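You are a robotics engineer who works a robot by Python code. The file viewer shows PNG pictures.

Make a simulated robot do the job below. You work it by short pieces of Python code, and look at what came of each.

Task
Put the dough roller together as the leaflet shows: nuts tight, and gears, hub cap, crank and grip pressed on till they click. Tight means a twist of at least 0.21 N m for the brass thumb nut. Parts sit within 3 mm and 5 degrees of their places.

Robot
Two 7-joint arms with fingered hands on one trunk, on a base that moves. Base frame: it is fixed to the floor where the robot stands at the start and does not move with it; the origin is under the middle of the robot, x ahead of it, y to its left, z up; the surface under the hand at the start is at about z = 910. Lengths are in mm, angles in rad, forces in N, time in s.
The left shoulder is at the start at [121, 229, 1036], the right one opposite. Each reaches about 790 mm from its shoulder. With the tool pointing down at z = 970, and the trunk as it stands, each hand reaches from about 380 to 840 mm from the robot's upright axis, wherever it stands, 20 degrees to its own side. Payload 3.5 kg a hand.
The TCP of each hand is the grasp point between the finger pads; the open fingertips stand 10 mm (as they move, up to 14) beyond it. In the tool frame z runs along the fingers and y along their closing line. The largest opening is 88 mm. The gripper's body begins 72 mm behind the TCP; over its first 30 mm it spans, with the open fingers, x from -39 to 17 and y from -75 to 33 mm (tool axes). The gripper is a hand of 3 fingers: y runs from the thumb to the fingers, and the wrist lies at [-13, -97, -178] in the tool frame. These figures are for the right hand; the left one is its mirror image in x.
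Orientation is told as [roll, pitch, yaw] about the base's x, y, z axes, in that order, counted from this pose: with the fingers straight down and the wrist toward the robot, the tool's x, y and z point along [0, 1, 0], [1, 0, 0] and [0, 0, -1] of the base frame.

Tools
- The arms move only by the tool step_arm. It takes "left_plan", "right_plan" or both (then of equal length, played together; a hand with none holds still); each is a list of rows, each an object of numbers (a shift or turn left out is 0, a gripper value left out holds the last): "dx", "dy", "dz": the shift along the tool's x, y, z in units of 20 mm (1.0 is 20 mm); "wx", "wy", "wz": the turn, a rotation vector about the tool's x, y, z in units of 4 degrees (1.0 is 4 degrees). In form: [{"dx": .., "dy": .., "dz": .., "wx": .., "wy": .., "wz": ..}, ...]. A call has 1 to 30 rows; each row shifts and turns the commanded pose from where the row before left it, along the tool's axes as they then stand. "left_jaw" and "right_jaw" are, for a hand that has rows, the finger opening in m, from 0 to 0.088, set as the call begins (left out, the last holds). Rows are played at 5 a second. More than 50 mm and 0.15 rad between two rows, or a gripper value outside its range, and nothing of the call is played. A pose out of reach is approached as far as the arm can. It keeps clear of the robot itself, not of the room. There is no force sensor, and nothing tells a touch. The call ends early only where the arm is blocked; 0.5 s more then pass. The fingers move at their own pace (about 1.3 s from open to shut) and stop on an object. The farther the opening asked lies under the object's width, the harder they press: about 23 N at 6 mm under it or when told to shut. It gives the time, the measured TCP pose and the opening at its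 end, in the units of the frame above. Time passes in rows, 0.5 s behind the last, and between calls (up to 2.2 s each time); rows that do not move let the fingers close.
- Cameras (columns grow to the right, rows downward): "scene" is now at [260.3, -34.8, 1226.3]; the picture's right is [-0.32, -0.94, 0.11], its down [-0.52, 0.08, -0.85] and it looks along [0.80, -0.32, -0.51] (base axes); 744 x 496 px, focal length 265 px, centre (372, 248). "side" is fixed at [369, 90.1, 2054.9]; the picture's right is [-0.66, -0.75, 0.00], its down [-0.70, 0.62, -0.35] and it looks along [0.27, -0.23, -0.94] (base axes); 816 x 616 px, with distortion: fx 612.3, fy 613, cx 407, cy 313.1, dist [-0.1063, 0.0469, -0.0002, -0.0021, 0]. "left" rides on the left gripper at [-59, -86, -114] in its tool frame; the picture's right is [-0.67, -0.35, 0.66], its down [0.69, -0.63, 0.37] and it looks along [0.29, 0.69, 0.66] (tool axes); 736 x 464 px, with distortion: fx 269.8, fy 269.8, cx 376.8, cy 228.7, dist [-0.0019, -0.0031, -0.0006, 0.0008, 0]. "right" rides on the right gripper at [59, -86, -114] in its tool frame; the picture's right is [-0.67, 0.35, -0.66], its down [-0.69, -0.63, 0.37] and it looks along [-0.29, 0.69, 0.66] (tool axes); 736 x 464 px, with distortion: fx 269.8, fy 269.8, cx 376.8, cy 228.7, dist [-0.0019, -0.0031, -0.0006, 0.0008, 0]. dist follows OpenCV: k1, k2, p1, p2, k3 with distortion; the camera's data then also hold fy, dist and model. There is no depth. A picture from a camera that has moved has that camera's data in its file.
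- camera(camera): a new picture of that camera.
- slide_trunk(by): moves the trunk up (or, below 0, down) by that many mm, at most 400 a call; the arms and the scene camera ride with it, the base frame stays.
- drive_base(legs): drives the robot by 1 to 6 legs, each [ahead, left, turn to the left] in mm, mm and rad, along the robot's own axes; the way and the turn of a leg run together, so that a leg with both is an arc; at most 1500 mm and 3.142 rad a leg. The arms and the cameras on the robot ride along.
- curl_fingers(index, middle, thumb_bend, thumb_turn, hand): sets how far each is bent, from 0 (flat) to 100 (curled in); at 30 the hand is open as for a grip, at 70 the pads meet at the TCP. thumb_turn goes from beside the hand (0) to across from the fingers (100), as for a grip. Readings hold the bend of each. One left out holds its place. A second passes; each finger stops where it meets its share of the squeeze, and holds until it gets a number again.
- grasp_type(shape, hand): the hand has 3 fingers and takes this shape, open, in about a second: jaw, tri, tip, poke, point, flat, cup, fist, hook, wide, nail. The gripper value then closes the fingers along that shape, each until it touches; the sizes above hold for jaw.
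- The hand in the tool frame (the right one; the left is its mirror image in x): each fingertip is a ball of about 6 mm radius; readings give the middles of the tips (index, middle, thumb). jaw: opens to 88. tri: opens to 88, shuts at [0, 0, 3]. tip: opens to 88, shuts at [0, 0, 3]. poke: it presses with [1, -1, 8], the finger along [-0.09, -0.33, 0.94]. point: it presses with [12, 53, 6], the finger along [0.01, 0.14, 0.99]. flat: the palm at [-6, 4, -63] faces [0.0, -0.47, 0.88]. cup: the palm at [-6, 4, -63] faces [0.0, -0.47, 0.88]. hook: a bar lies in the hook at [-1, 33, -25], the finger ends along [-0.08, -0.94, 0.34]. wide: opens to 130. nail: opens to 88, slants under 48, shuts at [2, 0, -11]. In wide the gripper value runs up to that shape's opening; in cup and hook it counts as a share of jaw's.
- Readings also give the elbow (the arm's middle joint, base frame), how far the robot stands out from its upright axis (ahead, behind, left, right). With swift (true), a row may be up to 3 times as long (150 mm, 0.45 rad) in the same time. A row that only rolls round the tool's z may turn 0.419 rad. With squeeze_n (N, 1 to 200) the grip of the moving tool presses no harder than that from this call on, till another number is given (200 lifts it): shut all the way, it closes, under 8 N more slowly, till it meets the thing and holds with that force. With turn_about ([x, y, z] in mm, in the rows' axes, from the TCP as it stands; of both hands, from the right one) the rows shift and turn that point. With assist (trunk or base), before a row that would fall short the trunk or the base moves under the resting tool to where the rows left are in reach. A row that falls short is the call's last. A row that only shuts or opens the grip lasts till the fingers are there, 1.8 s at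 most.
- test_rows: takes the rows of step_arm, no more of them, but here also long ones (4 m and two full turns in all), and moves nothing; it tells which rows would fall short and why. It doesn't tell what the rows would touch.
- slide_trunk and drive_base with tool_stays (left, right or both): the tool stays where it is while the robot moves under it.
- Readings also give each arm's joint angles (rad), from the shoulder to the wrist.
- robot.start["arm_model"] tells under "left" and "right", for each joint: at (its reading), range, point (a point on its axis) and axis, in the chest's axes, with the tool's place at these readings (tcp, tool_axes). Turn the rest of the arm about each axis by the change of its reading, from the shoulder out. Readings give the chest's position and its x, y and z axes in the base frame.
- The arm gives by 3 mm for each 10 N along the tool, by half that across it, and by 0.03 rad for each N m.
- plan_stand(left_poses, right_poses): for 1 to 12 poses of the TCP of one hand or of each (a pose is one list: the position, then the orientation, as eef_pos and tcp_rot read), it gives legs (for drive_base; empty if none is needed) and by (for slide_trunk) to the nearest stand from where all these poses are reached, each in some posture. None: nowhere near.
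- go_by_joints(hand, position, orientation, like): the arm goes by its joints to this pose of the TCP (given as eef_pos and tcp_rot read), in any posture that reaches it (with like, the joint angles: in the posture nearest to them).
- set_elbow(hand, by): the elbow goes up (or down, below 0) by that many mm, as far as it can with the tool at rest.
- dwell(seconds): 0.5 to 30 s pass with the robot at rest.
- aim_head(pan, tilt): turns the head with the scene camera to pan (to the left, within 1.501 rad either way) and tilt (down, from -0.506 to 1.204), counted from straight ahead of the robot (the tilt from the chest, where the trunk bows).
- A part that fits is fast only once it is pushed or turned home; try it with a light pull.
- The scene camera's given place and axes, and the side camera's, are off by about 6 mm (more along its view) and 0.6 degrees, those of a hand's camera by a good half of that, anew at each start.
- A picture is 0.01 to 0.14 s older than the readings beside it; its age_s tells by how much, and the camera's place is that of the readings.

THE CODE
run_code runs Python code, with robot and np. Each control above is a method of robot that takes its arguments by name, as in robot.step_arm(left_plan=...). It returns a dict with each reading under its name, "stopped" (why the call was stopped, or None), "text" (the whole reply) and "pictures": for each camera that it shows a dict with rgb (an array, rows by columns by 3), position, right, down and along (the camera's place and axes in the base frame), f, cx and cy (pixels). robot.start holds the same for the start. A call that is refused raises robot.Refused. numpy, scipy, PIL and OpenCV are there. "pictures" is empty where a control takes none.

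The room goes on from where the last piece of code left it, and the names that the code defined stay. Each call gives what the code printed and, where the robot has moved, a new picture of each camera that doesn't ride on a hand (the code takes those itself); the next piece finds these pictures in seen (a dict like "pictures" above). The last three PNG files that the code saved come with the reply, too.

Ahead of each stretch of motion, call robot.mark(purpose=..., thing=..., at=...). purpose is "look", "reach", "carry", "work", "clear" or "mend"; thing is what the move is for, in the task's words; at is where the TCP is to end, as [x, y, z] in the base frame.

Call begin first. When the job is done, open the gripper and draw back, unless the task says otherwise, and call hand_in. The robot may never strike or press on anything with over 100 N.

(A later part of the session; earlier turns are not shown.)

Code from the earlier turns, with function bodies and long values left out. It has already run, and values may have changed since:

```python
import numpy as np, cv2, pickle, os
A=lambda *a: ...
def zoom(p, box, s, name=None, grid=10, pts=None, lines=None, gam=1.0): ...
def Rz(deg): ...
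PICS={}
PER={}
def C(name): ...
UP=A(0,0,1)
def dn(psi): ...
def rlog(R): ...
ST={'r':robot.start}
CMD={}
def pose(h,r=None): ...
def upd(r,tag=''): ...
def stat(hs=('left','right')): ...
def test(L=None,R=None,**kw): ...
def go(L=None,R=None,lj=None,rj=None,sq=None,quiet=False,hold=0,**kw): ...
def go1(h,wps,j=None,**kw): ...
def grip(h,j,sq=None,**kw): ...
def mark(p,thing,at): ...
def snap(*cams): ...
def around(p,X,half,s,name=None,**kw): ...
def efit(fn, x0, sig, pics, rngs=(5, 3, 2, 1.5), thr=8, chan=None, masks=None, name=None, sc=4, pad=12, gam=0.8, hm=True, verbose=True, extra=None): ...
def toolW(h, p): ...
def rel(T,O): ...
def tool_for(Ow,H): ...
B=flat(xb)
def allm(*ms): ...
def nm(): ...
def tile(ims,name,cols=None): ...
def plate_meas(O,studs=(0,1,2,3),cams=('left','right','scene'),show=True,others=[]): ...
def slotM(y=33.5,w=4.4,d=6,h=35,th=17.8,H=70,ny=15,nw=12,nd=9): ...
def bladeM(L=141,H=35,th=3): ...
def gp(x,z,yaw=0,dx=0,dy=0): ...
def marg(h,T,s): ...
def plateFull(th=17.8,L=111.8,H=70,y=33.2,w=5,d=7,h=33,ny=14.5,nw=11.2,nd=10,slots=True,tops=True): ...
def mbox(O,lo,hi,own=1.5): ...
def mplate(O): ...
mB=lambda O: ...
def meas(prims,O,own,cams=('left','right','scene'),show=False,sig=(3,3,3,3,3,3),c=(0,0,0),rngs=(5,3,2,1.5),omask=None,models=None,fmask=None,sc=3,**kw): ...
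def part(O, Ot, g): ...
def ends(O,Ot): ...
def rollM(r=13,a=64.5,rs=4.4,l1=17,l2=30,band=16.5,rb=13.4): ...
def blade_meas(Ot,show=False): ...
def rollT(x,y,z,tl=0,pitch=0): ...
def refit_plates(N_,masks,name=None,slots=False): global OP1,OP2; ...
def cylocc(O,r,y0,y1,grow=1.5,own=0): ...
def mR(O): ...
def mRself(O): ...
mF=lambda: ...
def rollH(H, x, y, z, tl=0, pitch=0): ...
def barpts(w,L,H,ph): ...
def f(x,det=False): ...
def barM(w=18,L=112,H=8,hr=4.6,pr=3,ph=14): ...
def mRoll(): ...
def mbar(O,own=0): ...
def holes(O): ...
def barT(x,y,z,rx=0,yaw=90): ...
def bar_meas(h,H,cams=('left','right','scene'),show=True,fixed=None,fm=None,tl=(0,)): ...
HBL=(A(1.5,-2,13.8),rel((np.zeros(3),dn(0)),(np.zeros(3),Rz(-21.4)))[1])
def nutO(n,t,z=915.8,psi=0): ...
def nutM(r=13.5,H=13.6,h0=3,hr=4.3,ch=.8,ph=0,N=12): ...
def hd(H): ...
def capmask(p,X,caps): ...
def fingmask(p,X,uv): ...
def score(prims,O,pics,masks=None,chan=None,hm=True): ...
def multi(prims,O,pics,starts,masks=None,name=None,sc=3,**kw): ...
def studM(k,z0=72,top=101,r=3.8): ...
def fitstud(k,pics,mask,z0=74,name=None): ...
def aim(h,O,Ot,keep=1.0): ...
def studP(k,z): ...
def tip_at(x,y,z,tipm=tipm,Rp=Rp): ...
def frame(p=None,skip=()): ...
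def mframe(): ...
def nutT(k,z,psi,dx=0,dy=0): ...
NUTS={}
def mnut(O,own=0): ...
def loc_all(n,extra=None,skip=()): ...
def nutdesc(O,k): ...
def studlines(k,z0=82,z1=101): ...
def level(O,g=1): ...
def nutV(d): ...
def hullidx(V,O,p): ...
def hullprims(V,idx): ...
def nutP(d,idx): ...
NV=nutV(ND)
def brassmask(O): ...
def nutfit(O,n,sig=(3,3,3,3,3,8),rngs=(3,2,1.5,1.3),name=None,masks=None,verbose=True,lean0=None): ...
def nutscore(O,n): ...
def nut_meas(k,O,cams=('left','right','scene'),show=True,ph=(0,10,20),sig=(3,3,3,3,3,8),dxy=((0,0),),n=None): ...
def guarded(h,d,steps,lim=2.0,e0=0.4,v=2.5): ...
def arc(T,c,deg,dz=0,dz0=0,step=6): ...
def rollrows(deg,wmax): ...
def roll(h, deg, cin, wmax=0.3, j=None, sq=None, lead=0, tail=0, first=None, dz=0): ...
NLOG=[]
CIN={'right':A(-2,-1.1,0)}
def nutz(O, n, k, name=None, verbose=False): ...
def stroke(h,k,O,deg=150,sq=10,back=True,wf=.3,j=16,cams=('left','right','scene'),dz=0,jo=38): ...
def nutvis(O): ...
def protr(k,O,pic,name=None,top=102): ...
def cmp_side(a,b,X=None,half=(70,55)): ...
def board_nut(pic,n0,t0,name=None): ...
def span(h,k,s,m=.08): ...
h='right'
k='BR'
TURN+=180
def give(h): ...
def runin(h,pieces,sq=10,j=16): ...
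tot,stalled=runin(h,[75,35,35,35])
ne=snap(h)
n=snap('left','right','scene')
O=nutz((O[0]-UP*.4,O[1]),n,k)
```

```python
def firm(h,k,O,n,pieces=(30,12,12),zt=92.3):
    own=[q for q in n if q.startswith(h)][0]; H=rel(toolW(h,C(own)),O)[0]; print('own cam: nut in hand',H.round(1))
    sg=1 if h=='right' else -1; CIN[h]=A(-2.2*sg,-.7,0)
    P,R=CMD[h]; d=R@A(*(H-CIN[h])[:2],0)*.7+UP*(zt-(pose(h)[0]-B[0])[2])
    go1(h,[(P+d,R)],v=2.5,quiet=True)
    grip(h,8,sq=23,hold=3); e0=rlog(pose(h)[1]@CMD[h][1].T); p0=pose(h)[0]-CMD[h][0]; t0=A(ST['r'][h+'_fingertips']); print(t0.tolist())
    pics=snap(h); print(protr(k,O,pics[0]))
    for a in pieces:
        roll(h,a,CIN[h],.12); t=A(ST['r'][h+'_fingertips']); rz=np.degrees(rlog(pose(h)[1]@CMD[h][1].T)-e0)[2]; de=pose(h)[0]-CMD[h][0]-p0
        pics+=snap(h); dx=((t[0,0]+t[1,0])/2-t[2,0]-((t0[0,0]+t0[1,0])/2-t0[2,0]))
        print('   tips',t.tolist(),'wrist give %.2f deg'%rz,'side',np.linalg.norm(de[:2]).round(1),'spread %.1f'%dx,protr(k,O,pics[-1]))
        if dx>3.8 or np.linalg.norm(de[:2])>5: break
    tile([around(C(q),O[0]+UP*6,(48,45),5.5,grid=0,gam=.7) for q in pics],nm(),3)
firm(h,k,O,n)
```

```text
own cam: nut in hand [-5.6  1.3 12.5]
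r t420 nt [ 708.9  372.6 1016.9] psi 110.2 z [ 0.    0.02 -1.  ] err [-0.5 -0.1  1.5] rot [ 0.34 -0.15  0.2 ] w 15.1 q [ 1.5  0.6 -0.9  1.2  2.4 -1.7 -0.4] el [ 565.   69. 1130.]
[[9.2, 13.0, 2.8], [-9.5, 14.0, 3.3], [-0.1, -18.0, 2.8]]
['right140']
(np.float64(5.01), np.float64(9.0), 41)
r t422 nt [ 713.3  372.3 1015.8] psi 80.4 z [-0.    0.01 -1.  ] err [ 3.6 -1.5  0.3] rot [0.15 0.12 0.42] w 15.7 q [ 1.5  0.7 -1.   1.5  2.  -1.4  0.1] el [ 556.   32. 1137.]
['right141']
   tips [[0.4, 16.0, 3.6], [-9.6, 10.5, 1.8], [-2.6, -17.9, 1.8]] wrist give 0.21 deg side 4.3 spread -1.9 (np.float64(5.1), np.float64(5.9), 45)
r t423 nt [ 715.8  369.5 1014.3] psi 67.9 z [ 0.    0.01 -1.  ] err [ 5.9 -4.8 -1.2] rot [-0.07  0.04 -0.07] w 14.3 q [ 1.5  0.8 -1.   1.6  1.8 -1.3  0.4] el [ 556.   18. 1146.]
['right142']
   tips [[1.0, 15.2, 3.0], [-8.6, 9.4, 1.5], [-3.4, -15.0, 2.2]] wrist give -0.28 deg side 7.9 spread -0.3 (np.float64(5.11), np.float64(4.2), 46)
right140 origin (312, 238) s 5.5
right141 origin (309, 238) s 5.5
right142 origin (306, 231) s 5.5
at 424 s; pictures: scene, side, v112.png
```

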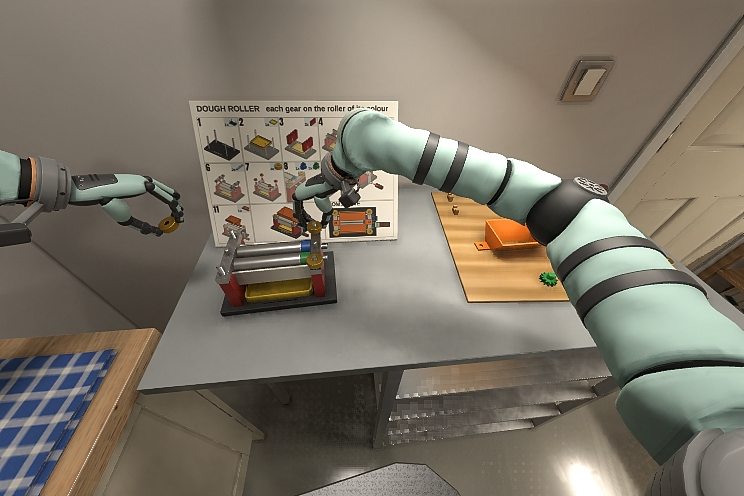

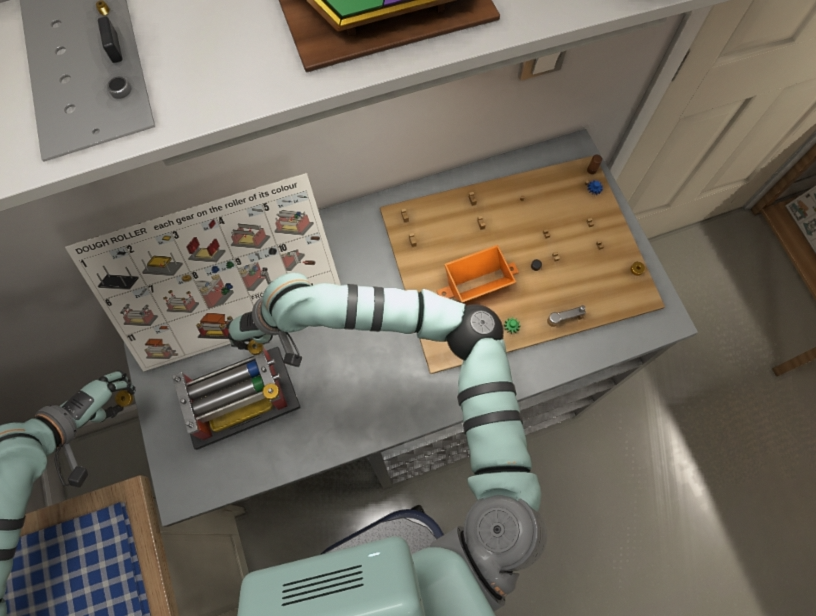

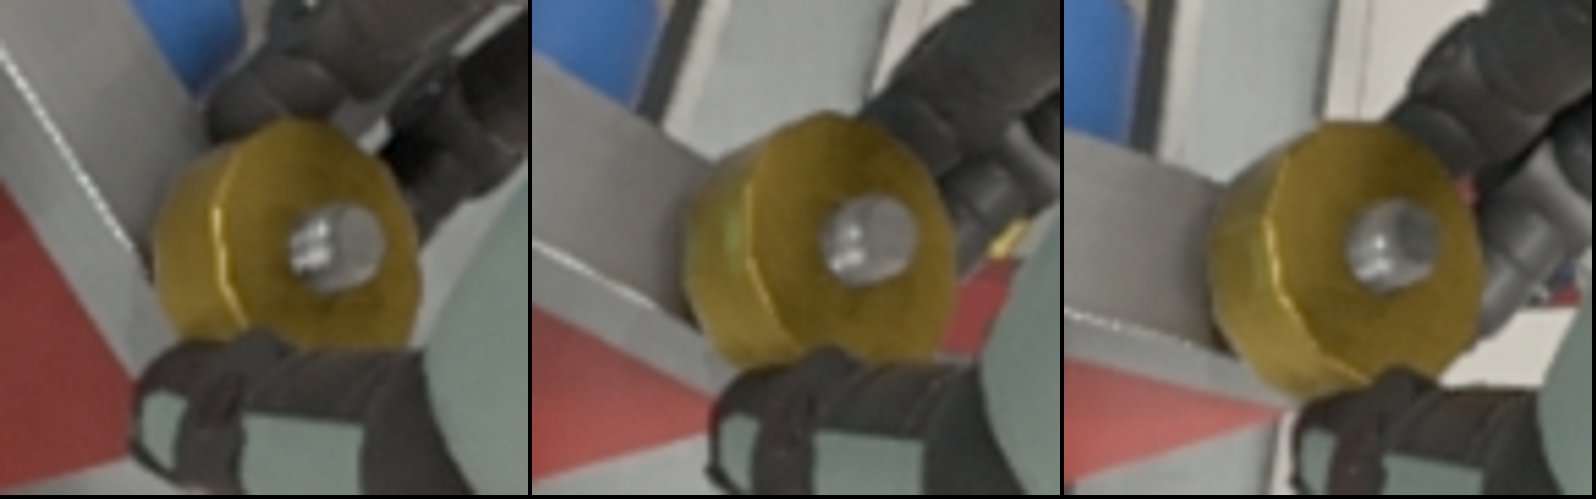

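```python
roll(h,-32,CIN[h],.25,j=38,lead=2)
n=snap('left','right','scene'); loc_all(n,mnut(O))
def owncam(h,pic,O,ztool=None):
    # nut's axis in the tool frame from the hand's own picture; depth from the heights
    sv=PER[pic].copy(); PER[pic]=np.zeros(6); p=C(pic); T=pose(h,p['st']); PER[pic]=sv
    zt=(T[0]-O[0])[2] if ztool is None else ztool; H0=rel(T,O); best=None; a0=np.degrees(np.arctan2(O[1][1,0],O[1][0,0]))
    def f(x): P=T[0]+T[1]@A(x[0],x[1],0); P[2]=T[0][2]-zt; return P,Rz(x[2])
    for dx,dy in((0,0),(2.5,0),(-2.5,0),(0,2.5),(0,-2.5)):
      for da in(-10,0,10):
        x=A(H0[0][0]+dx,H0[0][1]+dy,a0+da)
        for rng in(3,2,1.3):
            Oc=f(x); idx=hullidx(NV,Oc,p); x=efit(lambda y,p:[(hullprims(NV,idx),*f(y))],x,[3,3,10],[p],rngs=(rng,),thr=4,hm=False,masks=allm(brassmask(Oc),fingmask),verbose=False)
        PER[pic]=np.zeros(6); s=score(hullprims(NV,hullidx(NV,f(x),p)),f(x),[pic],allm(brassmask(f(x)),fingmask),hm=False); PER[pic]=sv
        if best is None or s>best[0]: best=(s,x)
    return best[1][:2].round(1),round((best[1][2]+21.4)%30,1),round(zt,1),round(best[0])
for pic in('right116','right117','right118'): print(pic,owncam(h,pic,NUTS['FR']),PICS[pic]['st']['right_fingertips'])
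for pic in('right139','right140','right141','right142',n[1]): print(pic,owncam(h,pic,O),PICS[pic]['st']['right_fingertips'])
print(protr(k,O,n[1]))
```

```text
r t426 nt [ 708.7  374.1 1016.1] psi 100.2 z [-0.    0.02 -1.  ] err [-0.8  1.   0.6] rot [0.25 0.2  0.18] w 38.1 q [ 1.5  0.6 -0.9  1.3  2.3 -1.6 -0.3] el [ 563.   59. 1131.]
['left143', 'right143', 'scene143']
  per [[-0.7, 1.3, 0.3, 1.4, 5.5, -2.4], [-0.5, 1.5, 0.8, 0.2, 5.3, -2.3], [-0.7, 0.0, 0.8, 2.0, 0.9, -0.4]]
right116 (array([-3.4, -2.5]), np.float64(22.5), np.float64(11.1), 29) [[4.6, 25.0, 3.2], [-9.2, 25.1, 3.7], [-0.6, -26.6, 1.8]]
right117 (array([-4.8, -0.5]), np.float64(19.2), np.float64(8.8), 28) [[5.1, 13.3, 3.1], [-8.7, 13.4, 3.2], [0.0, -19.6, 1.4]]
right118 (array([-7.8, -0.5]), np.float64(16.4), np.float64(8.6), 19) [[6.1, 8.6, 2.1], [-9.1, 15.9, 3.0], [-4.0, -17.8, 2.2]]
right139 (array([-6. ,  1.5]), np.float64(15.9), np.float64(12.6), 27) [[5.5, 24.5, 2.4], [-9.1, 25.2, 3.3], [0.4, -24.4, 1.9]]
right140 (array([-2.5,  0.4]), np.float64(9.0), np.float64(10.3), 24) [[9.2, 13.0, 2.8], [-9.5, 14.0, 3.3], [-0.1, -18.0, 2.8]]
right141 (array([2.4, 0.8]), np.float64(3.5), np.float64(9.2), 36) [[0.4, 16.0, 3.6], [-9.6, 10.5, 1.8], [-2.6, -17.9, 1.8]]
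right142 (array([6.2, 0.2]), np.float64(4.5), np.float64(7.7), 39) [[1.0, 15.2, 3.0], [-8.6, 9.4, 1.5], [-3.4, -15.0, 2.2]]
right143 (array([-1.5, -2.6]), np.float64(6.3), np.float64(9.5), 27) [[5.0, 25.4, 3.7], [-8.0, 24.4, 3.3], [0.3, -25.9, 2.2]]
(np.float64(5.18), np.float64(5.7), 41)
at 426 s; pictures: scene, side
```

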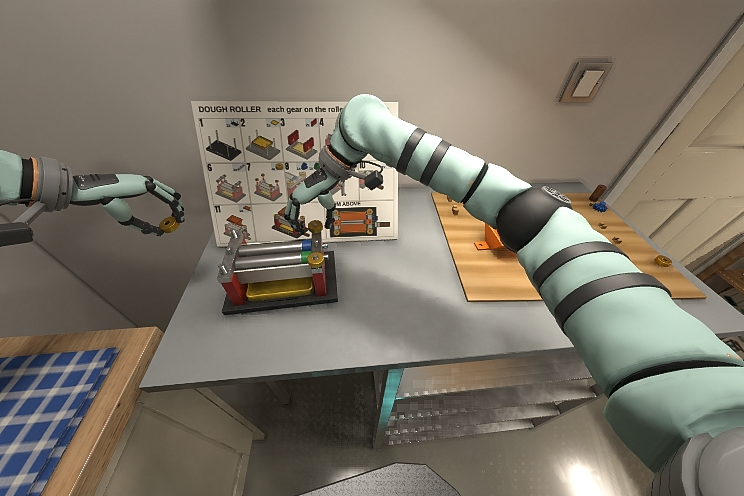

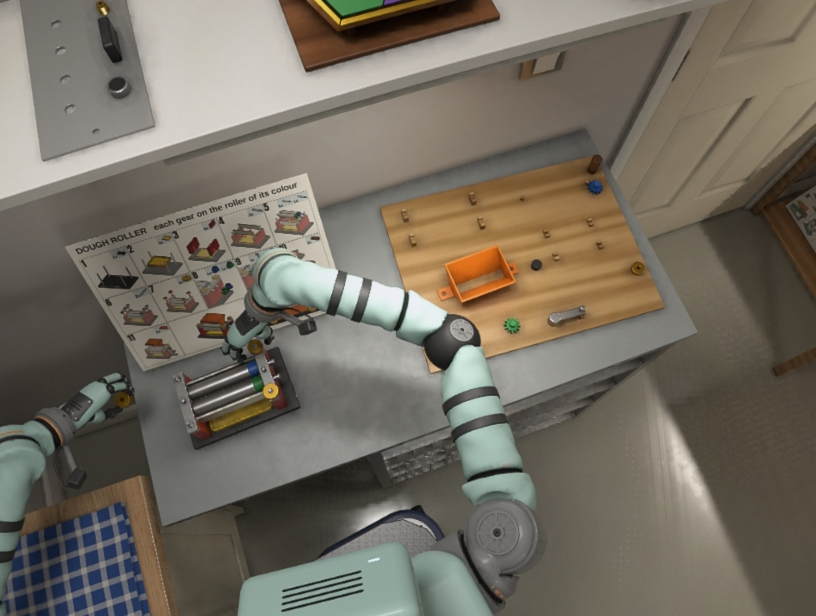

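```python
def firm(h,k,O,H,pieces=(25,12),zt=92.3,sq=23):
    sg=1 if h=='right' else -1; CIN[h]=A(-3.6*sg,-1.5,0)
    P,R=CMD[h]; d=R@A(*(A(H)-CIN[h][:2]),0)*.9+UP*(zt-(pose(h)[0]-B[0])[2])
    go1(h,[(P+d,R)],8,sq=sq,v=3,hold=4); e0=rlog(pose(h)[1]@CMD[h][1].T); p0=pose(h)[0]-CMD[h][0]; t0=A(ST['r'][h+'_fingertips']); print(t0.tolist())
    pics=snap(h); print(owncam(h,pics[0],O))
    for a in pieces:
        roll(h,a,CIN[h],.12); t=A(ST['r'][h+'_fingertips']); rz=np.degrees(rlog(pose(h)[1]@CMD[h][1].T)-e0)[2]; de=pose(h)[0]-CMD[h][0]-p0
        pics+=snap(h); dx=((t[0,0]+t[1,0])/2-t[2,0]-((t0[0,0]+t0[1,0])/2-t0[2,0]))
        print('   tips',t.tolist(),'wrist give %.2f deg'%rz,'side',np.linalg.norm(de[:2]).round(1),'spread %.1f'%dx,owncam(h,pics[-1],O),protr(k,O,pics[-1]))
        if dx>3.8 or np.linalg.norm(de[:2])>5: break
    tile([around(C(q),O[0]+UP*6,(48,45),5.5,grid=0,gam=.7) for q in pics],nm(),3)
firm(h,k,O,(-1.5,-2.6))
```

```text
r t428 nt [ 706.4  372.  1017.2] psi 100.1 z [-0.    0.02 -1.  ] err [-1.4  0.2  1.9] rot [0.23 0.31 0.07] w 13.2 q [ 1.5  0.6 -0.9  1.3  2.3 -1.6 -0.3] el [ 564.   57. 1131.]
[[12.0, 4.5, 1.4], [-10.2, 14.1, 2.1], [3.7, -16.8, 2.5]]
['right144']
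(array([-2.9, -1.1]), np.float64(6.8), np.float64(10.6), 12)
r t430 nt [ 701.9  379.1 1015.6] psi 75.7 z [-0.01  0.02 -1.  ] err [-6.6  5.8  0.3] rot [0.25 0.44 0.72] w 7.7 q [ 1.5  0.7 -1.   1.5  1.9 -1.3  0.2] el [ 558.   27. 1138.]
['right145']
   tips [[3.4, 1.0, 1.2], [-8.6, 9.9, 1.8], [9.0, 0.0, -2.7]] wrist give 0.65 deg side 7.7 spread -8.8 (array([-11. ,  -4.3]), np.float64(7.2), np.float64(9.0), 22) (np.float64(4.06), np.float64(4.2), 10)
right144 origin (318, 243) s 5.5
right145 origin (318, 256) s 5.5
at 430 s; pictures: scene, side, v113.png
```

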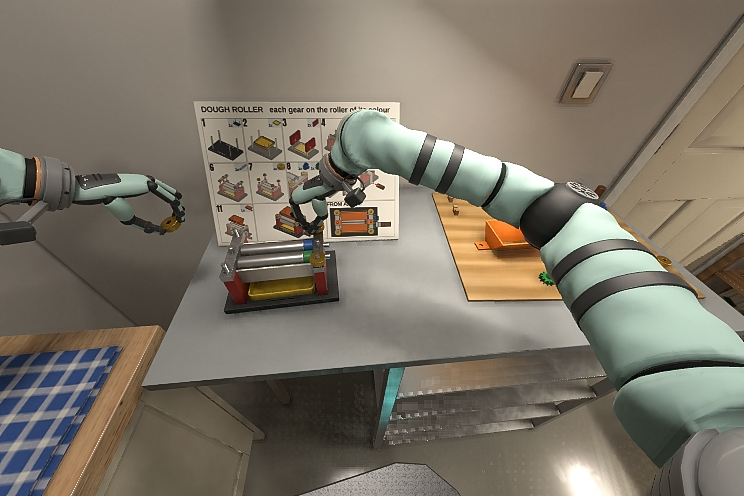

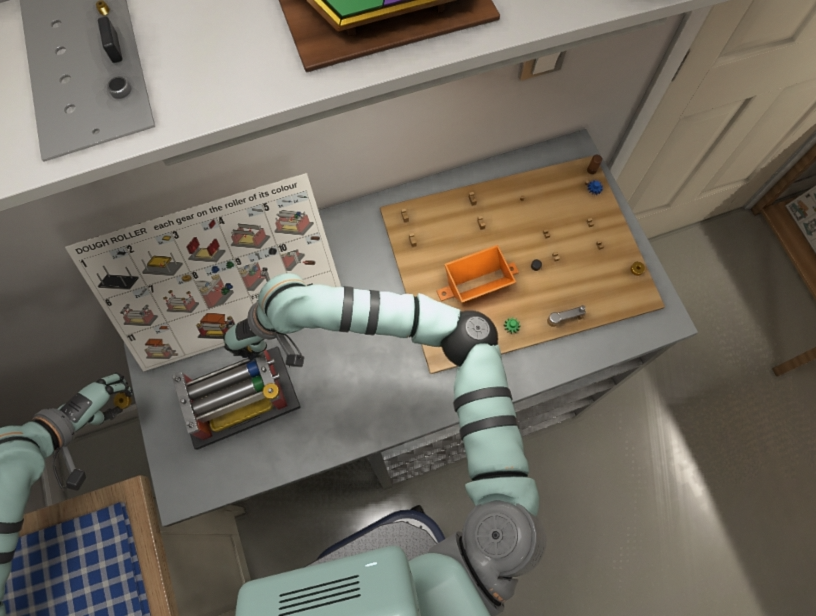

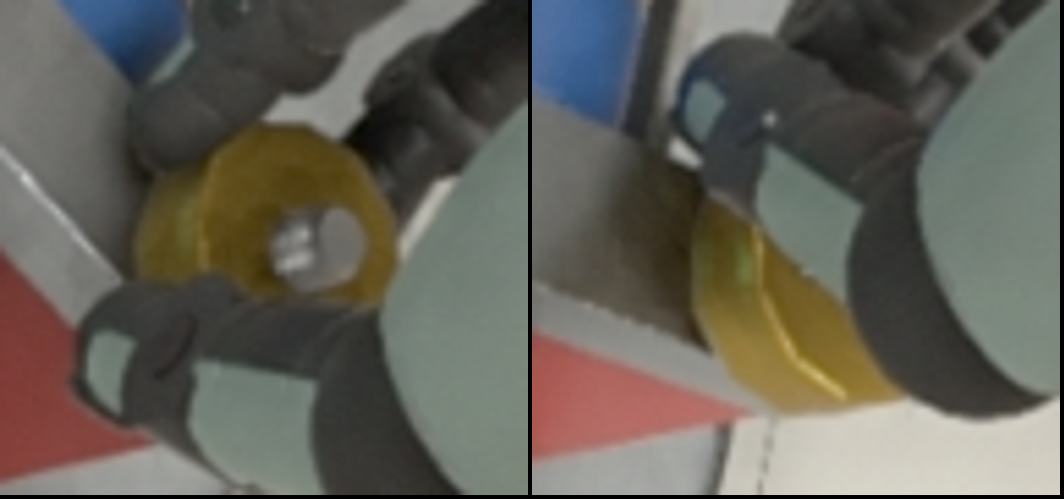

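```python
mark('mend','brass thumb nut',CMD[h][0])
roll(h,-36,CIN[h],.25,j=40,lead=3)
P,R=CMD[h]
r=upd(robot.grasp_type(shape='tri',hand='right'),'shape'); print(ST['r']['right_fingertips']); stat(h)
n=snap('left','right','scene'); loc_all(n,mnut(O)); print(owncam(h,n[1],O),protr(k,O,n[1]))
zoom(C(n[1]),(150,50,600,464),2,nm(),grid=0,gam=.8)
```

```text
r t433 nt [ 706.6  370.5 1016.6] psi 111.6 z [-0.01  0.01 -1.  ] err [-1.  -0.5  1.3] rot [0.15 0.35 0.59] w 40.5 q [ 1.5  0.6 -0.9  1.1  2.4 -1.7 -0.4] el [ 564.   72. 1134.]
[[7.0, 48.3, 1.5], [-6.8, 48.8, 2.8], [-0.4, -49.9, 0.5]]
r t434 nt [ 706.7  370.2 1016.6] psi 111.3 z [-0.    0.01 -1.  ] err [-0.9 -0.8  1.3] rot [0.05 0.31 0.3 ] w 84.4 q [ 1.5  0.6 -0.9  1.1  2.4 -1.7 -0.4] el [ 564.   72. 1134.]
['left146', 'right146', 'scene146']
  per [[-0.5, 1.4, 0.3, 1.9, 4.7, -4.3], [-1.2, 2.4, 0.0, -1.0, 3.8, -5.5], [-0.6, 0.2, 0.7, 2.7, 1.3, -1.1]]
(array([-4. ,  0.3]), np.float64(4.7), np.float64(10.0), 40) (np.float64(5.04), np.float64(4.2), 52)
at 434 s; pictures: scene, side, v114.png
```

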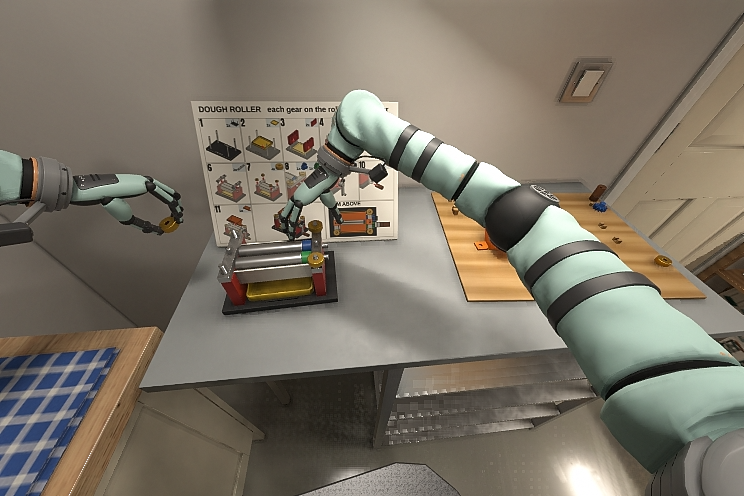

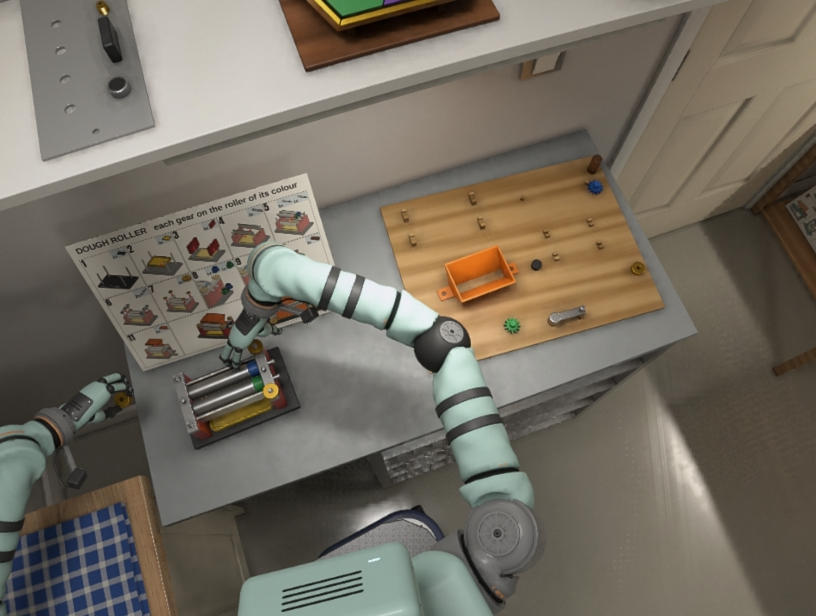

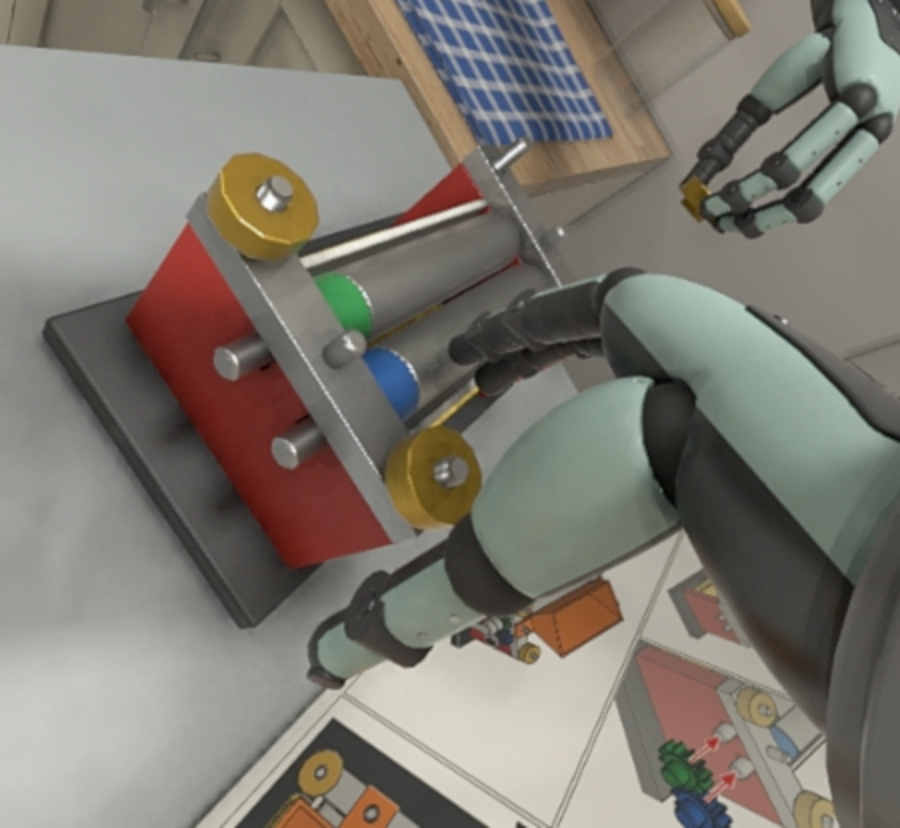

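```python
def firm(h,k,O,H,cin,pieces=(14,10,10),zt=93.0,sq=15,hold=5,j=12):
    CIN[h]=A(*cin,0)
    P,R=CMD[h]; d=R@A(*(A(H)-CIN[h][:2]),0)*.9+UP*(zt-(pose(h)[0]-B[0])[2])
    go1(h,[(P+d,R)],j,sq=sq,v=3,hold=hold); e0=rlog(pose(h)[1]@CMD[h][1].T); p0=pose(h)[0]-CMD[h][0]; t0=A(ST['r'][h+'_fingertips']); print(t0.tolist())
    pics=snap(h); print(owncam(h,pics[0],O))
    for a in pieces:
        roll(h,a,CIN[h],.12); t=A(ST['r'][h+'_fingertips']); rz=np.degrees(rlog(pose(h)[1]@CMD[h][1].T)-e0)[2]; de=pose(h)[0]-CMD[h][0]-p0
        pics+=snap(h); dx=((t[0,0]+t[1,0])/2-t[2,0]-((t0[0,0]+t0[1,0])/2-t0[2,0]))
        print('   tips',t.tolist(),'wrist give %.2f deg'%rz,'side',(CMD[h][1].T@de).round(1),'spread %.1f'%dx,owncam(h,pics[-1],O),protr(k,O,pics[-1]))
        if rz>.6 or np.linalg.norm(de[:2])>4.5: break
    tile([around(C(q),O[0]+UP*6,(48,45),5.5,grid=0,gam=.7) for q in pics],nm(),3)
mark('work','brass thumb nut',CMD[h][0])
firm(h,k,O,(-4,.3),(-.9,-1.2))
```

```text
r t437 nt [ 708.3  372.1 1015.9] psi 111.3 z [-0.    0.01 -1.  ] err [-1.5 -1.2  0.5] rot [0.05 0.31 0.3 ] w 17.9 q [ 1.5  0.6 -0.9  1.1  2.4 -1.7 -0.4] el [ 564.   78. 1134.]
[[6.6, 13.0, 2.6], [-6.9, 13.8, 2.5], [1.3, -18.9, 1.9]]
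['right147']
(array([-2.4,  0.1]), np.float64(29.3), np.float64(9.3), 24)
r t438 nt [ 707.7  372.2 1015.7] psi 97.6 z [-0.    0.01 -1.  ] err [-2.3 -1.4  0.3] rot [-0.04  0.11  0.6 ] w 17.3 q [ 1.5  0.7 -0.9  1.3  2.2 -1.5 -0.2] el [ 562.   54. 1131.]
['right148']
   tips [[6.7, 11.3, 2.6], [-6.9, 13.8, 2.5], [-1.9, -19.2, 2.0]] wrist give 0.31 deg side [ 0.8 -0.1  0.2] spread 3.2 (array([-3.3,  1.2]), np.float64(28.3), np.float64(9.1), 19) (np.float64(3.79), np.float64(15.7), 13)
r t439 nt [ 708.3  372.5 1016. ] psi 87.7 z [-0.01  0.01 -1.  ] err [-1.9 -1.2  0.6] rot [-0.19  0.41  0.75] w 17.2 q [ 1.5  0.7 -0.9  1.4  2.1 -1.4 -0. ] el [ 560.   38. 1133.]
['right149']
   tips [[6.7, 11.3, 2.6], [-6.9, 13.8, 2.5], [-1.9, -19.2, 2.0]] wrist give 0.45 deg side [ 0.4 -0.  -0.1] spread 3.2 (array([-2.3,  0.7]), np.float64(20.4), np.float64(9.4), 24) (np.float64(5.26), np.float64(18.0), 39)
r t440 nt [ 707.8  373.2 1016. ] psi 77.7 z [ 0.    0.01 -1.  ] err [-2.6 -0.6  0.5] rot [ 0.07 -0.02  0.72] w 17.1 q [ 1.5  0.7 -1.   1.5  2.  -1.3  0.2] el [ 559.   28. 1142.]
['right150']
   tips [[6.7, 11.3, 2.6], [-6.9, 13.8, 2.5], [-2.0, -19.8, 2.0]] wrist give 0.42 deg side [ 1.2  0.3 -0.1] spread 3.4 (array([-3.7, -0.2]), np.float64(11.7), np.float64(9.4), 20) (np.float64(4.58), np.float64(0.4), 15)
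right147 origin (313, 241) s 5.5
right148 origin (313, 243) s 5.5
right149 origin (313, 243) s 5.5
right150 origin (312, 241) s 5.5
at 440 s; pictures: scene, side, v115.png
```

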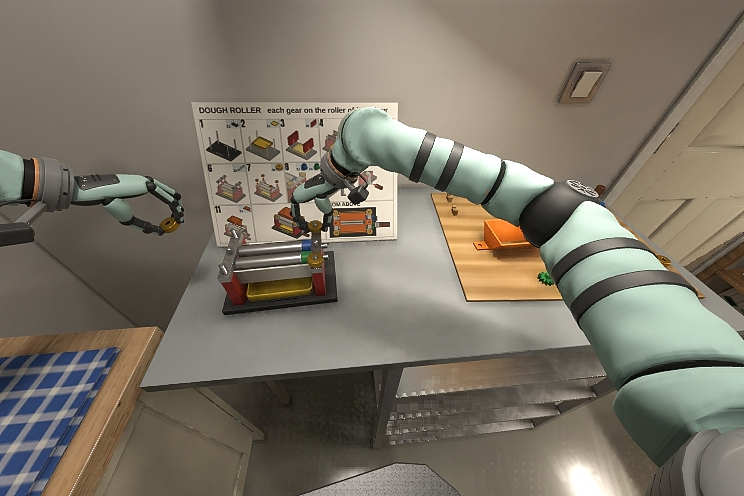

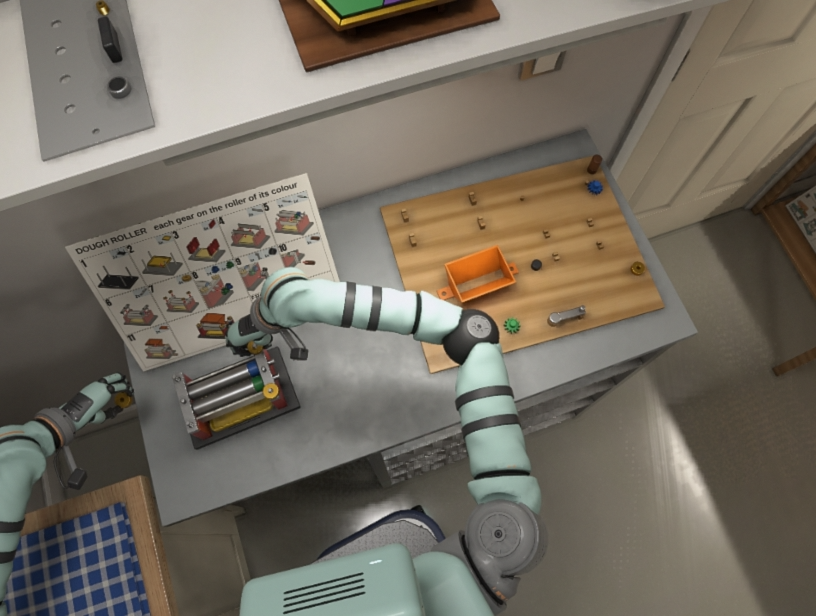

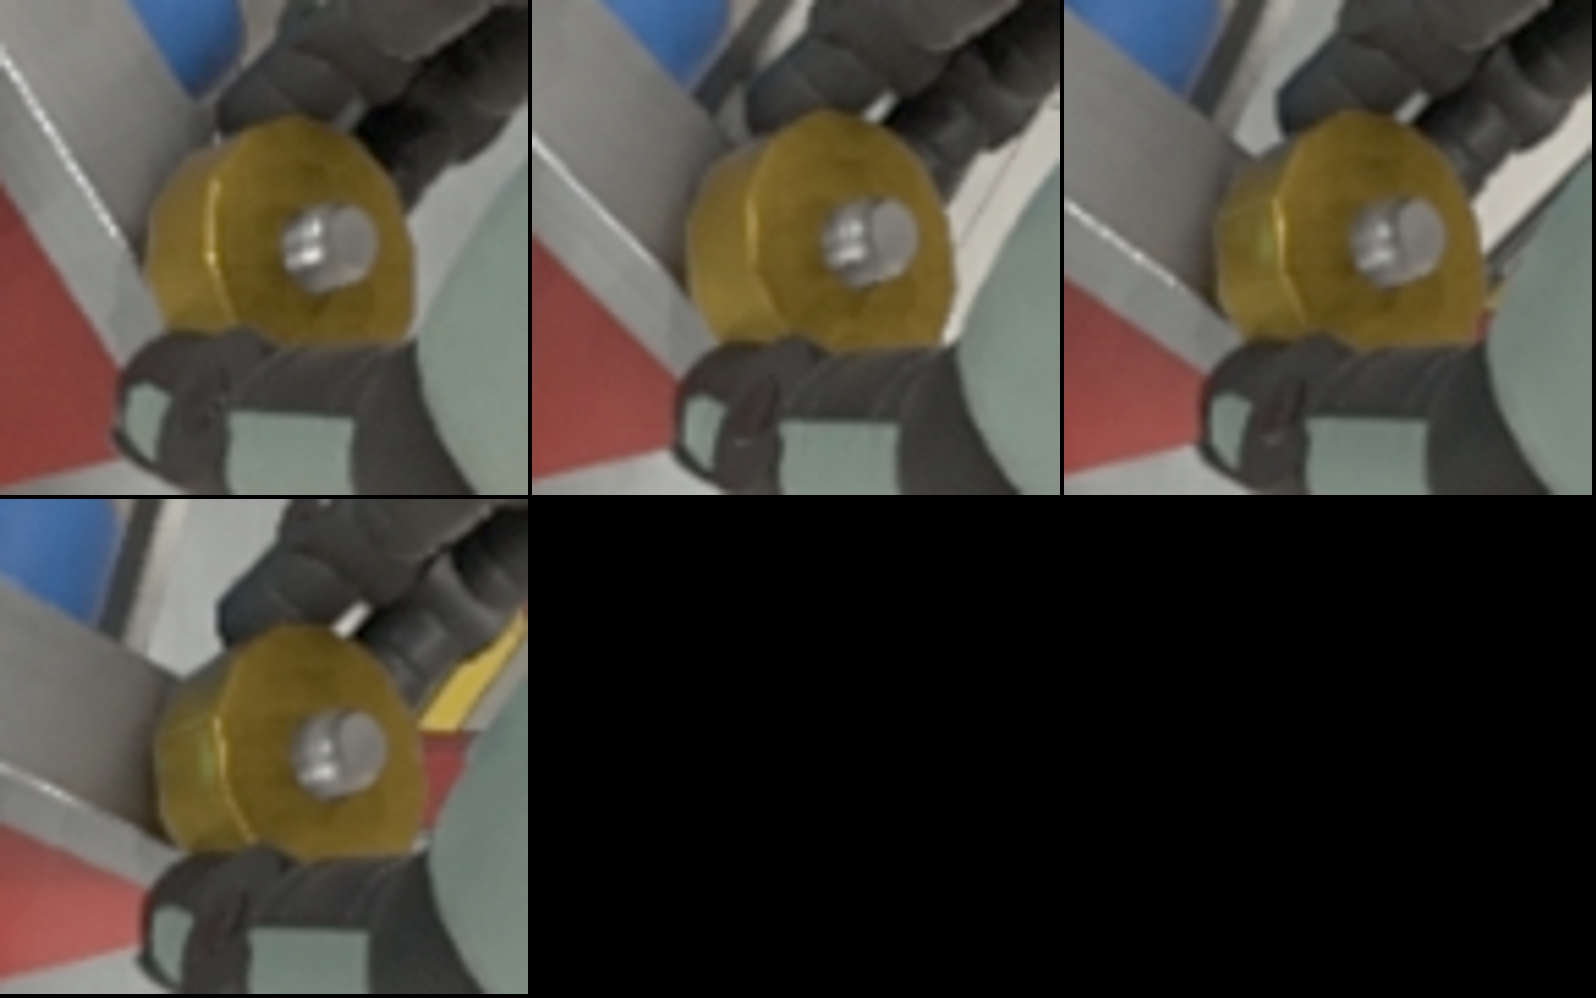

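```python
e0=np.radians(A(0,0,.3)); pics=[]
for a in(10,10):
    roll(h,a,CIN[h],.12); t=A(ST['r'][h+'_fingertips']); rz=np.degrees(rlog(pose(h)[1]@CMD[h][1].T)-e0)[2]
    pics+=snap(h); print('   tips',t.tolist(),'wrist give %.2f deg'%rz,owncam(h,pics[-1],O),protr(k,O,pics[-1]))
    if rz>.75: break
tile([around(C(q),O[0]+UP*6,(48,45),5.5,grid=0,gam=.7) for q in ['right150']+pics],nm(),3)
```

```text
r t441 nt [ 708.   373.7 1015.7] psi 67.7 z [-0.    0.01 -1.  ] err [-2.7 -0.3  0.2] rot [0.2 0.1 0.7] w 16.9 q [ 1.5  0.8 -1.   1.6  1.8 -1.3  0.4] el [ 556.   21. 1151.]
['right151']
   tips [[6.7, 11.3, 2.6], [-6.9, 13.8, 2.5], [-2.9, -20.6, 1.9]] wrist give 0.40 deg (array([-3.3, -1.7]), np.float64(6.3), np.float64(9.1), 32) (np.float64(5.43), np.float64(5.3), 46)
r t442 nt [ 707.4  375.2 1017.5] psi 58.0 z [-0.01  0.01 -1.  ] err [-3.6  1.2  2. ] rot [-0.02  0.36  1.02] w 17.0 q [ 1.5  0.8 -1.1  1.6  1.7 -1.3  0.7] el [ 556.   18. 1157.]
['right152']
   tips [[6.5, 9.7, 2.9], [-8.8, 14.1, 3.6], [3.9, -18.3, 2.8]] wrist give 0.72 deg (array([-4.3, -0.6]), np.float64(0.9), np.float64(10.9), 15) (np.float64(5.72), np.float64(3.0), 29)
right150 origin (312, 241) s 5.5
right151 origin (314, 241) s 5.5
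right152 origin (315, 246) s 5.5
at 442 s; pictures: scene, side, v116.png
```

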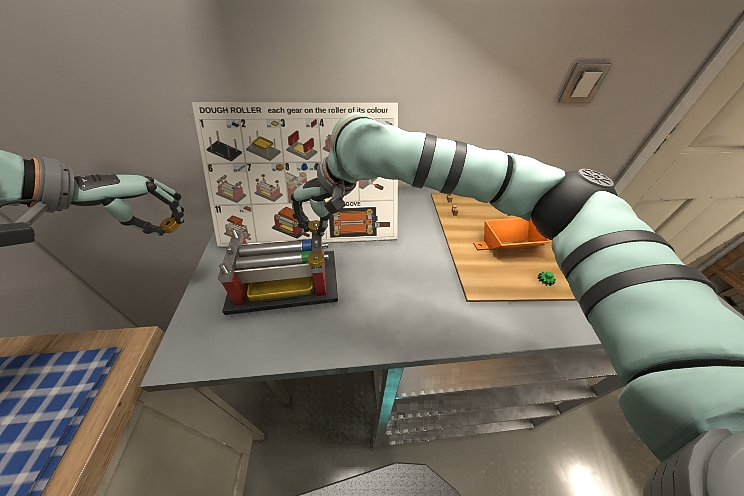

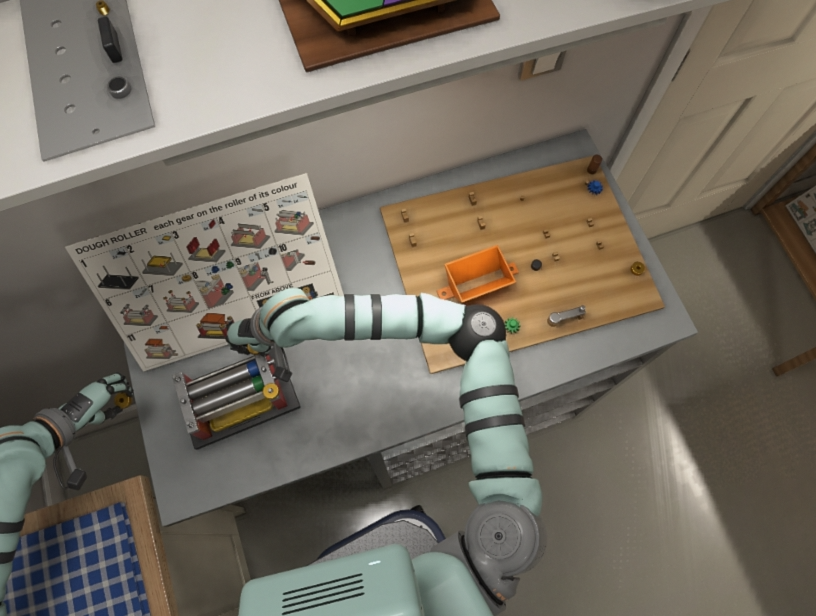

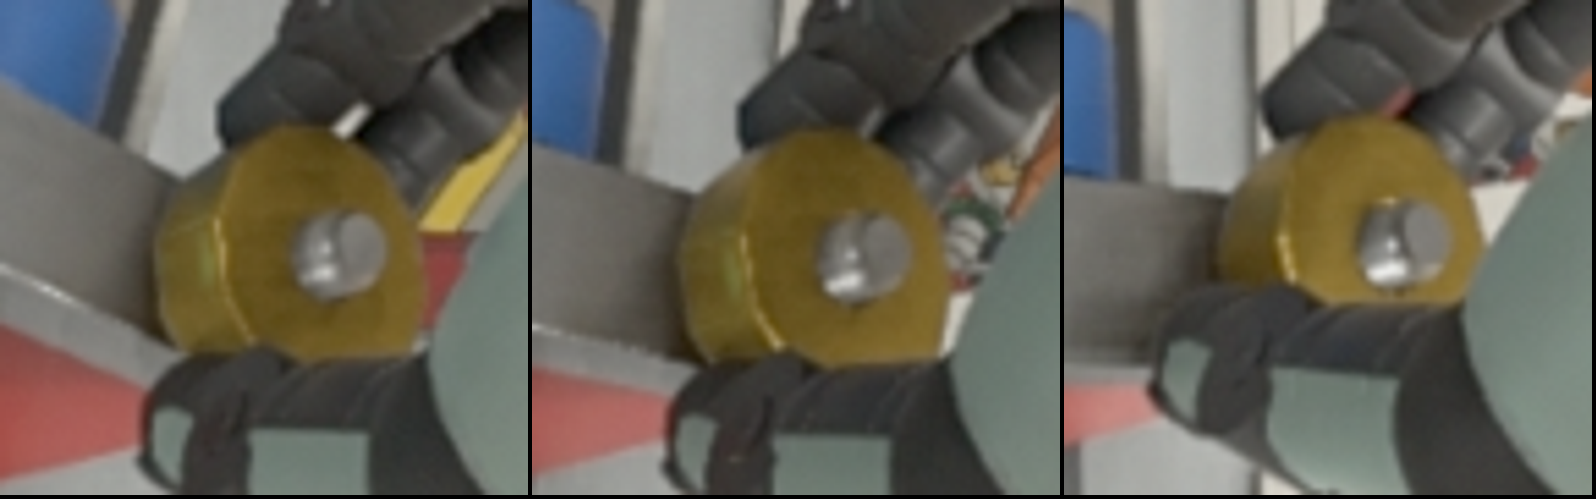

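```python
NUTS['BR']=O
P,R=CMD[h]
Tf=tool_for(nutT('FR',83.3,125),(A(-.3,-.5,10),HBL[1]))
mark('reach','brass thumb nut',Tf[0])
W=[(P+UP*1,R),(P+UP*30,R),(Tf[0]+UP*32,dn(118)),(Tf[0]+UP*12,Tf[1])]
t=test(R=W,blend=24)
if t.startswith('every'):
    go(R=[(P,R)],rj=42,hold=1,quiet=True)
    go(R=W,v=22,w=.13,blend=24,hold=1)
    n=snap('left','right','scene'); loc_all(n); O=nutz(NUTS['FR'],n,'FR'); print(nutdesc(O,'FR')); oc=owncam(h,n[1],O); print(oc,protr('FR',O,n[1],nm()))
```

```text
test 14 rows: every row is in reach
right fingertips at the last pose, as now bent (base frame): [[702.0, 125.0, 1027.0], [716.0, 132.0, 1027.0], [713.0, 97.0, 1027.0]]
r t446 nt [ 619.5  368.4 1030.9] psi 125.2 z [-0.  0. -1.] err [-0.1  0.1  1.9] rot [0.01 0.08 0.16] w 41.9 q [ 1.5  0.7 -0.9  1.5  2.5 -1.8 -0.4] el [ 561.   46. 1137.]
['left153', 'right153', 'scene153']
  per [[-0.7, 1.4, 0.3, 1.8, 4.0, -3.7], [-1.1, 0.8, -0.1, 2.5, 4.6, -0.1], [-0.9, 0.1, 1.1, 2.1, 1.3, -0.3]]
nut off [0.3  0.15] z 83.4 lean x,y [0. 0.] phase 19.9
(array([-2.2, -2.1]), np.float64(17.7), np.float64(23.8), 35) (np.float64(5.0), np.float64(16.7), 47)
at 446 s; pictures: scene, side, v117.png
```

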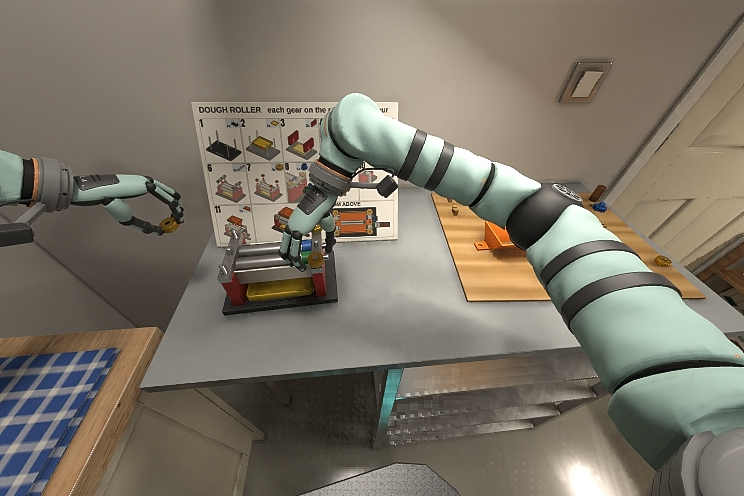

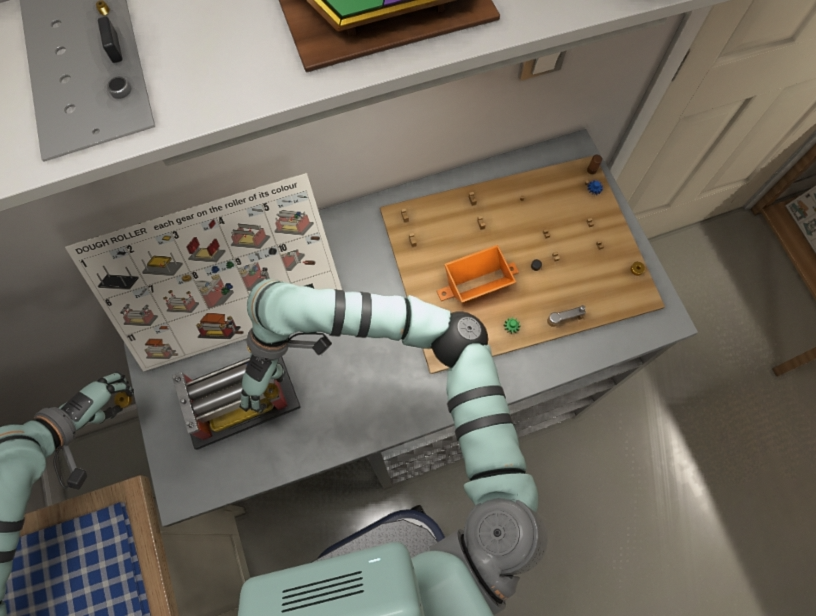

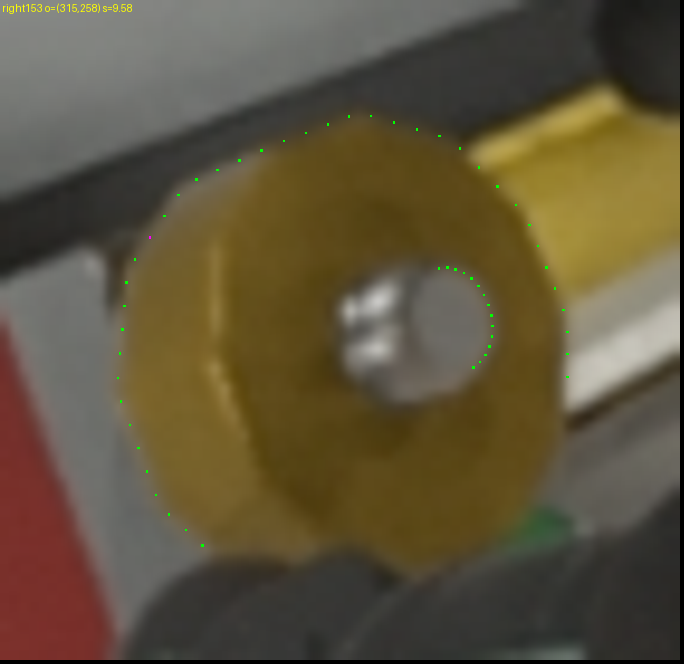

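```python
def firm(h,k,O,H,cin,pieces=(14,10,10),zt=93.0,sq=15,hold=3,j=12,base=0.26,stop=.75):
    CIN[h]=A(*cin,0)
    P,R=CMD[h]; d=R@A(*(A(H)-CIN[h][:2]),0)*.9+UP*(zt-(pose(h)[0]-B[0])[2])
    if d[2]<-4: go1(h,[(P+d,R)],v=7,quiet=True); go1(h,[CMD[h]],j,sq=sq,hold=hold)
    else: go1(h,[(P+d,R)],j,sq=sq,v=3,hold=hold)
    p0=pose(h)[0]-CMD[h][0]; t0=A(ST['r'][h+'_fingertips']); print(t0.tolist())
    pics=snap(h); print(owncam(h,pics[0],O))
    for a in pieces:
        roll(h,a,CIN[h],.12); t=A(ST['r'][h+'_fingertips']); rz=np.degrees(rlog(pose(h)[1]@CMD[h][1].T))[2]-base; de=pose(h)[0]-CMD[h][0]-p0
        pics+=snap(h); dx=((t[0,0]+t[1,0])/2-t[2,0]-((t0[0,0]+t0[1,0])/2-t0[2,0]))
        print('   tips',t.tolist(),'wrist give %.2f deg'%rz,'side',(CMD[h][1].T@de).round(1),'spread %.1f'%dx,owncam(h,pics[-1],O),protr(k,O,pics[-1]))
        if rz>stop or np.linalg.norm(de[:2])>4.5 or dx<-1: break
    tile([around(C(q),O[0]+UP*6,(48,45),5.5,grid=0,gam=.7) for q in pics],nm(),3)
k='FR'; mark('work','brass thumb nut',Tf[0])
firm(h,k,O,oc[0],(-1.2,-1),pieces=(20,10,10),sq=16)
```

```text
r t449 nt [ 620.6  367.4 1014.9] psi 125.1 z [-0. -0. -1.] err [-0.3 -0.7  0.1] rot [-0.08  0.01  0.11] w 19.1 q [ 1.4  0.7 -0.9  1.5  2.5 -1.7 -0.4] el [ 560.   43. 1124.]
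[[6.7, 14.3, 2.7], [-8.3, 13.8, 2.7], [-0.2, -17.9, 2.9]]
['right154']
(array([-3.2, -0.4]), np.float64(19.7), np.float64(7.8), 27)
r t450 nt [ 619.1  367.3 1015.6] psi 105.8 z [-0.  0. -1.] err [-2.  -1.3  0.8] rot [0.08 0.14 0.8 ] w 17.5 q [ 1.4  0.8 -0.9  1.7  2.2 -1.5 -0.1] el [ 555.   17. 1125.]
['right155']
   tips [[8.0, 13.4, 2.8], [-8.1, 15.2, 3.2], [-4.8, -18.5, 2.9]] wrist give 0.54 deg side [ 1.8 -0.1 -0.7] spread 5.4 (array([-3.9, -2. ]), np.float64(22.8), np.float64(8.5), 25) (np.float64(5.97), np.float64(6.4), 20)
r t451 nt [ 623.7  367.7 1015.2] psi 95.8 z [-0. -0. -1.] err [ 2.5 -1.1  0.4] rot [-0.02  0.17  0.83] w 17.0 q [ 1.4  0.8 -0.9  1.8  2.1 -1.4  0.1] el [ 551.    8. 1131.]
['right156']
   tips [[7.0, 14.5, 3.0], [-8.3, 12.6, 3.0], [-3.8, -19.4, 2.0]] wrist give 0.57 deg side [-2.8 -0.7 -0.3] spread 3.8 (array([ 1.1, -0.3]), np.float64(20.3), np.float64(8.1), 32) (np.float64(5.16), np.float64(17.2), 45)
r t452 nt [ 617.9  370.5 1015.6] psi 85.6 z [-0. -0. -1.] err [-3.5  1.5  0.8] rot [-0.1   0.18  0.57] w 16.3 q [ 1.4  0.8 -1.   1.8  2.  -1.3  0.3] el [ 550.   -2. 1137.]
['right157']
   tips [[6.4, 11.0, 3.1], [-8.3, 12.6, 3.0], [11.9, -12.3, 2.5]] wrist give 0.31 deg side [ 3.4  1.9 -0.7] spread -12.3 (array([-2.7, -2. ]), np.float64(9.9), np.float64(8.5), 0) (np.float64(5.45), np.float64(18.1), 12)
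right154 origin (313, 236) s 5.5
right155 origin (317, 238) s 5.5
right156 origin (311, 237) s 5.5
right157 origin (318, 244) s 5.5
at 452 s; pictures: scene, side, v118.png
```

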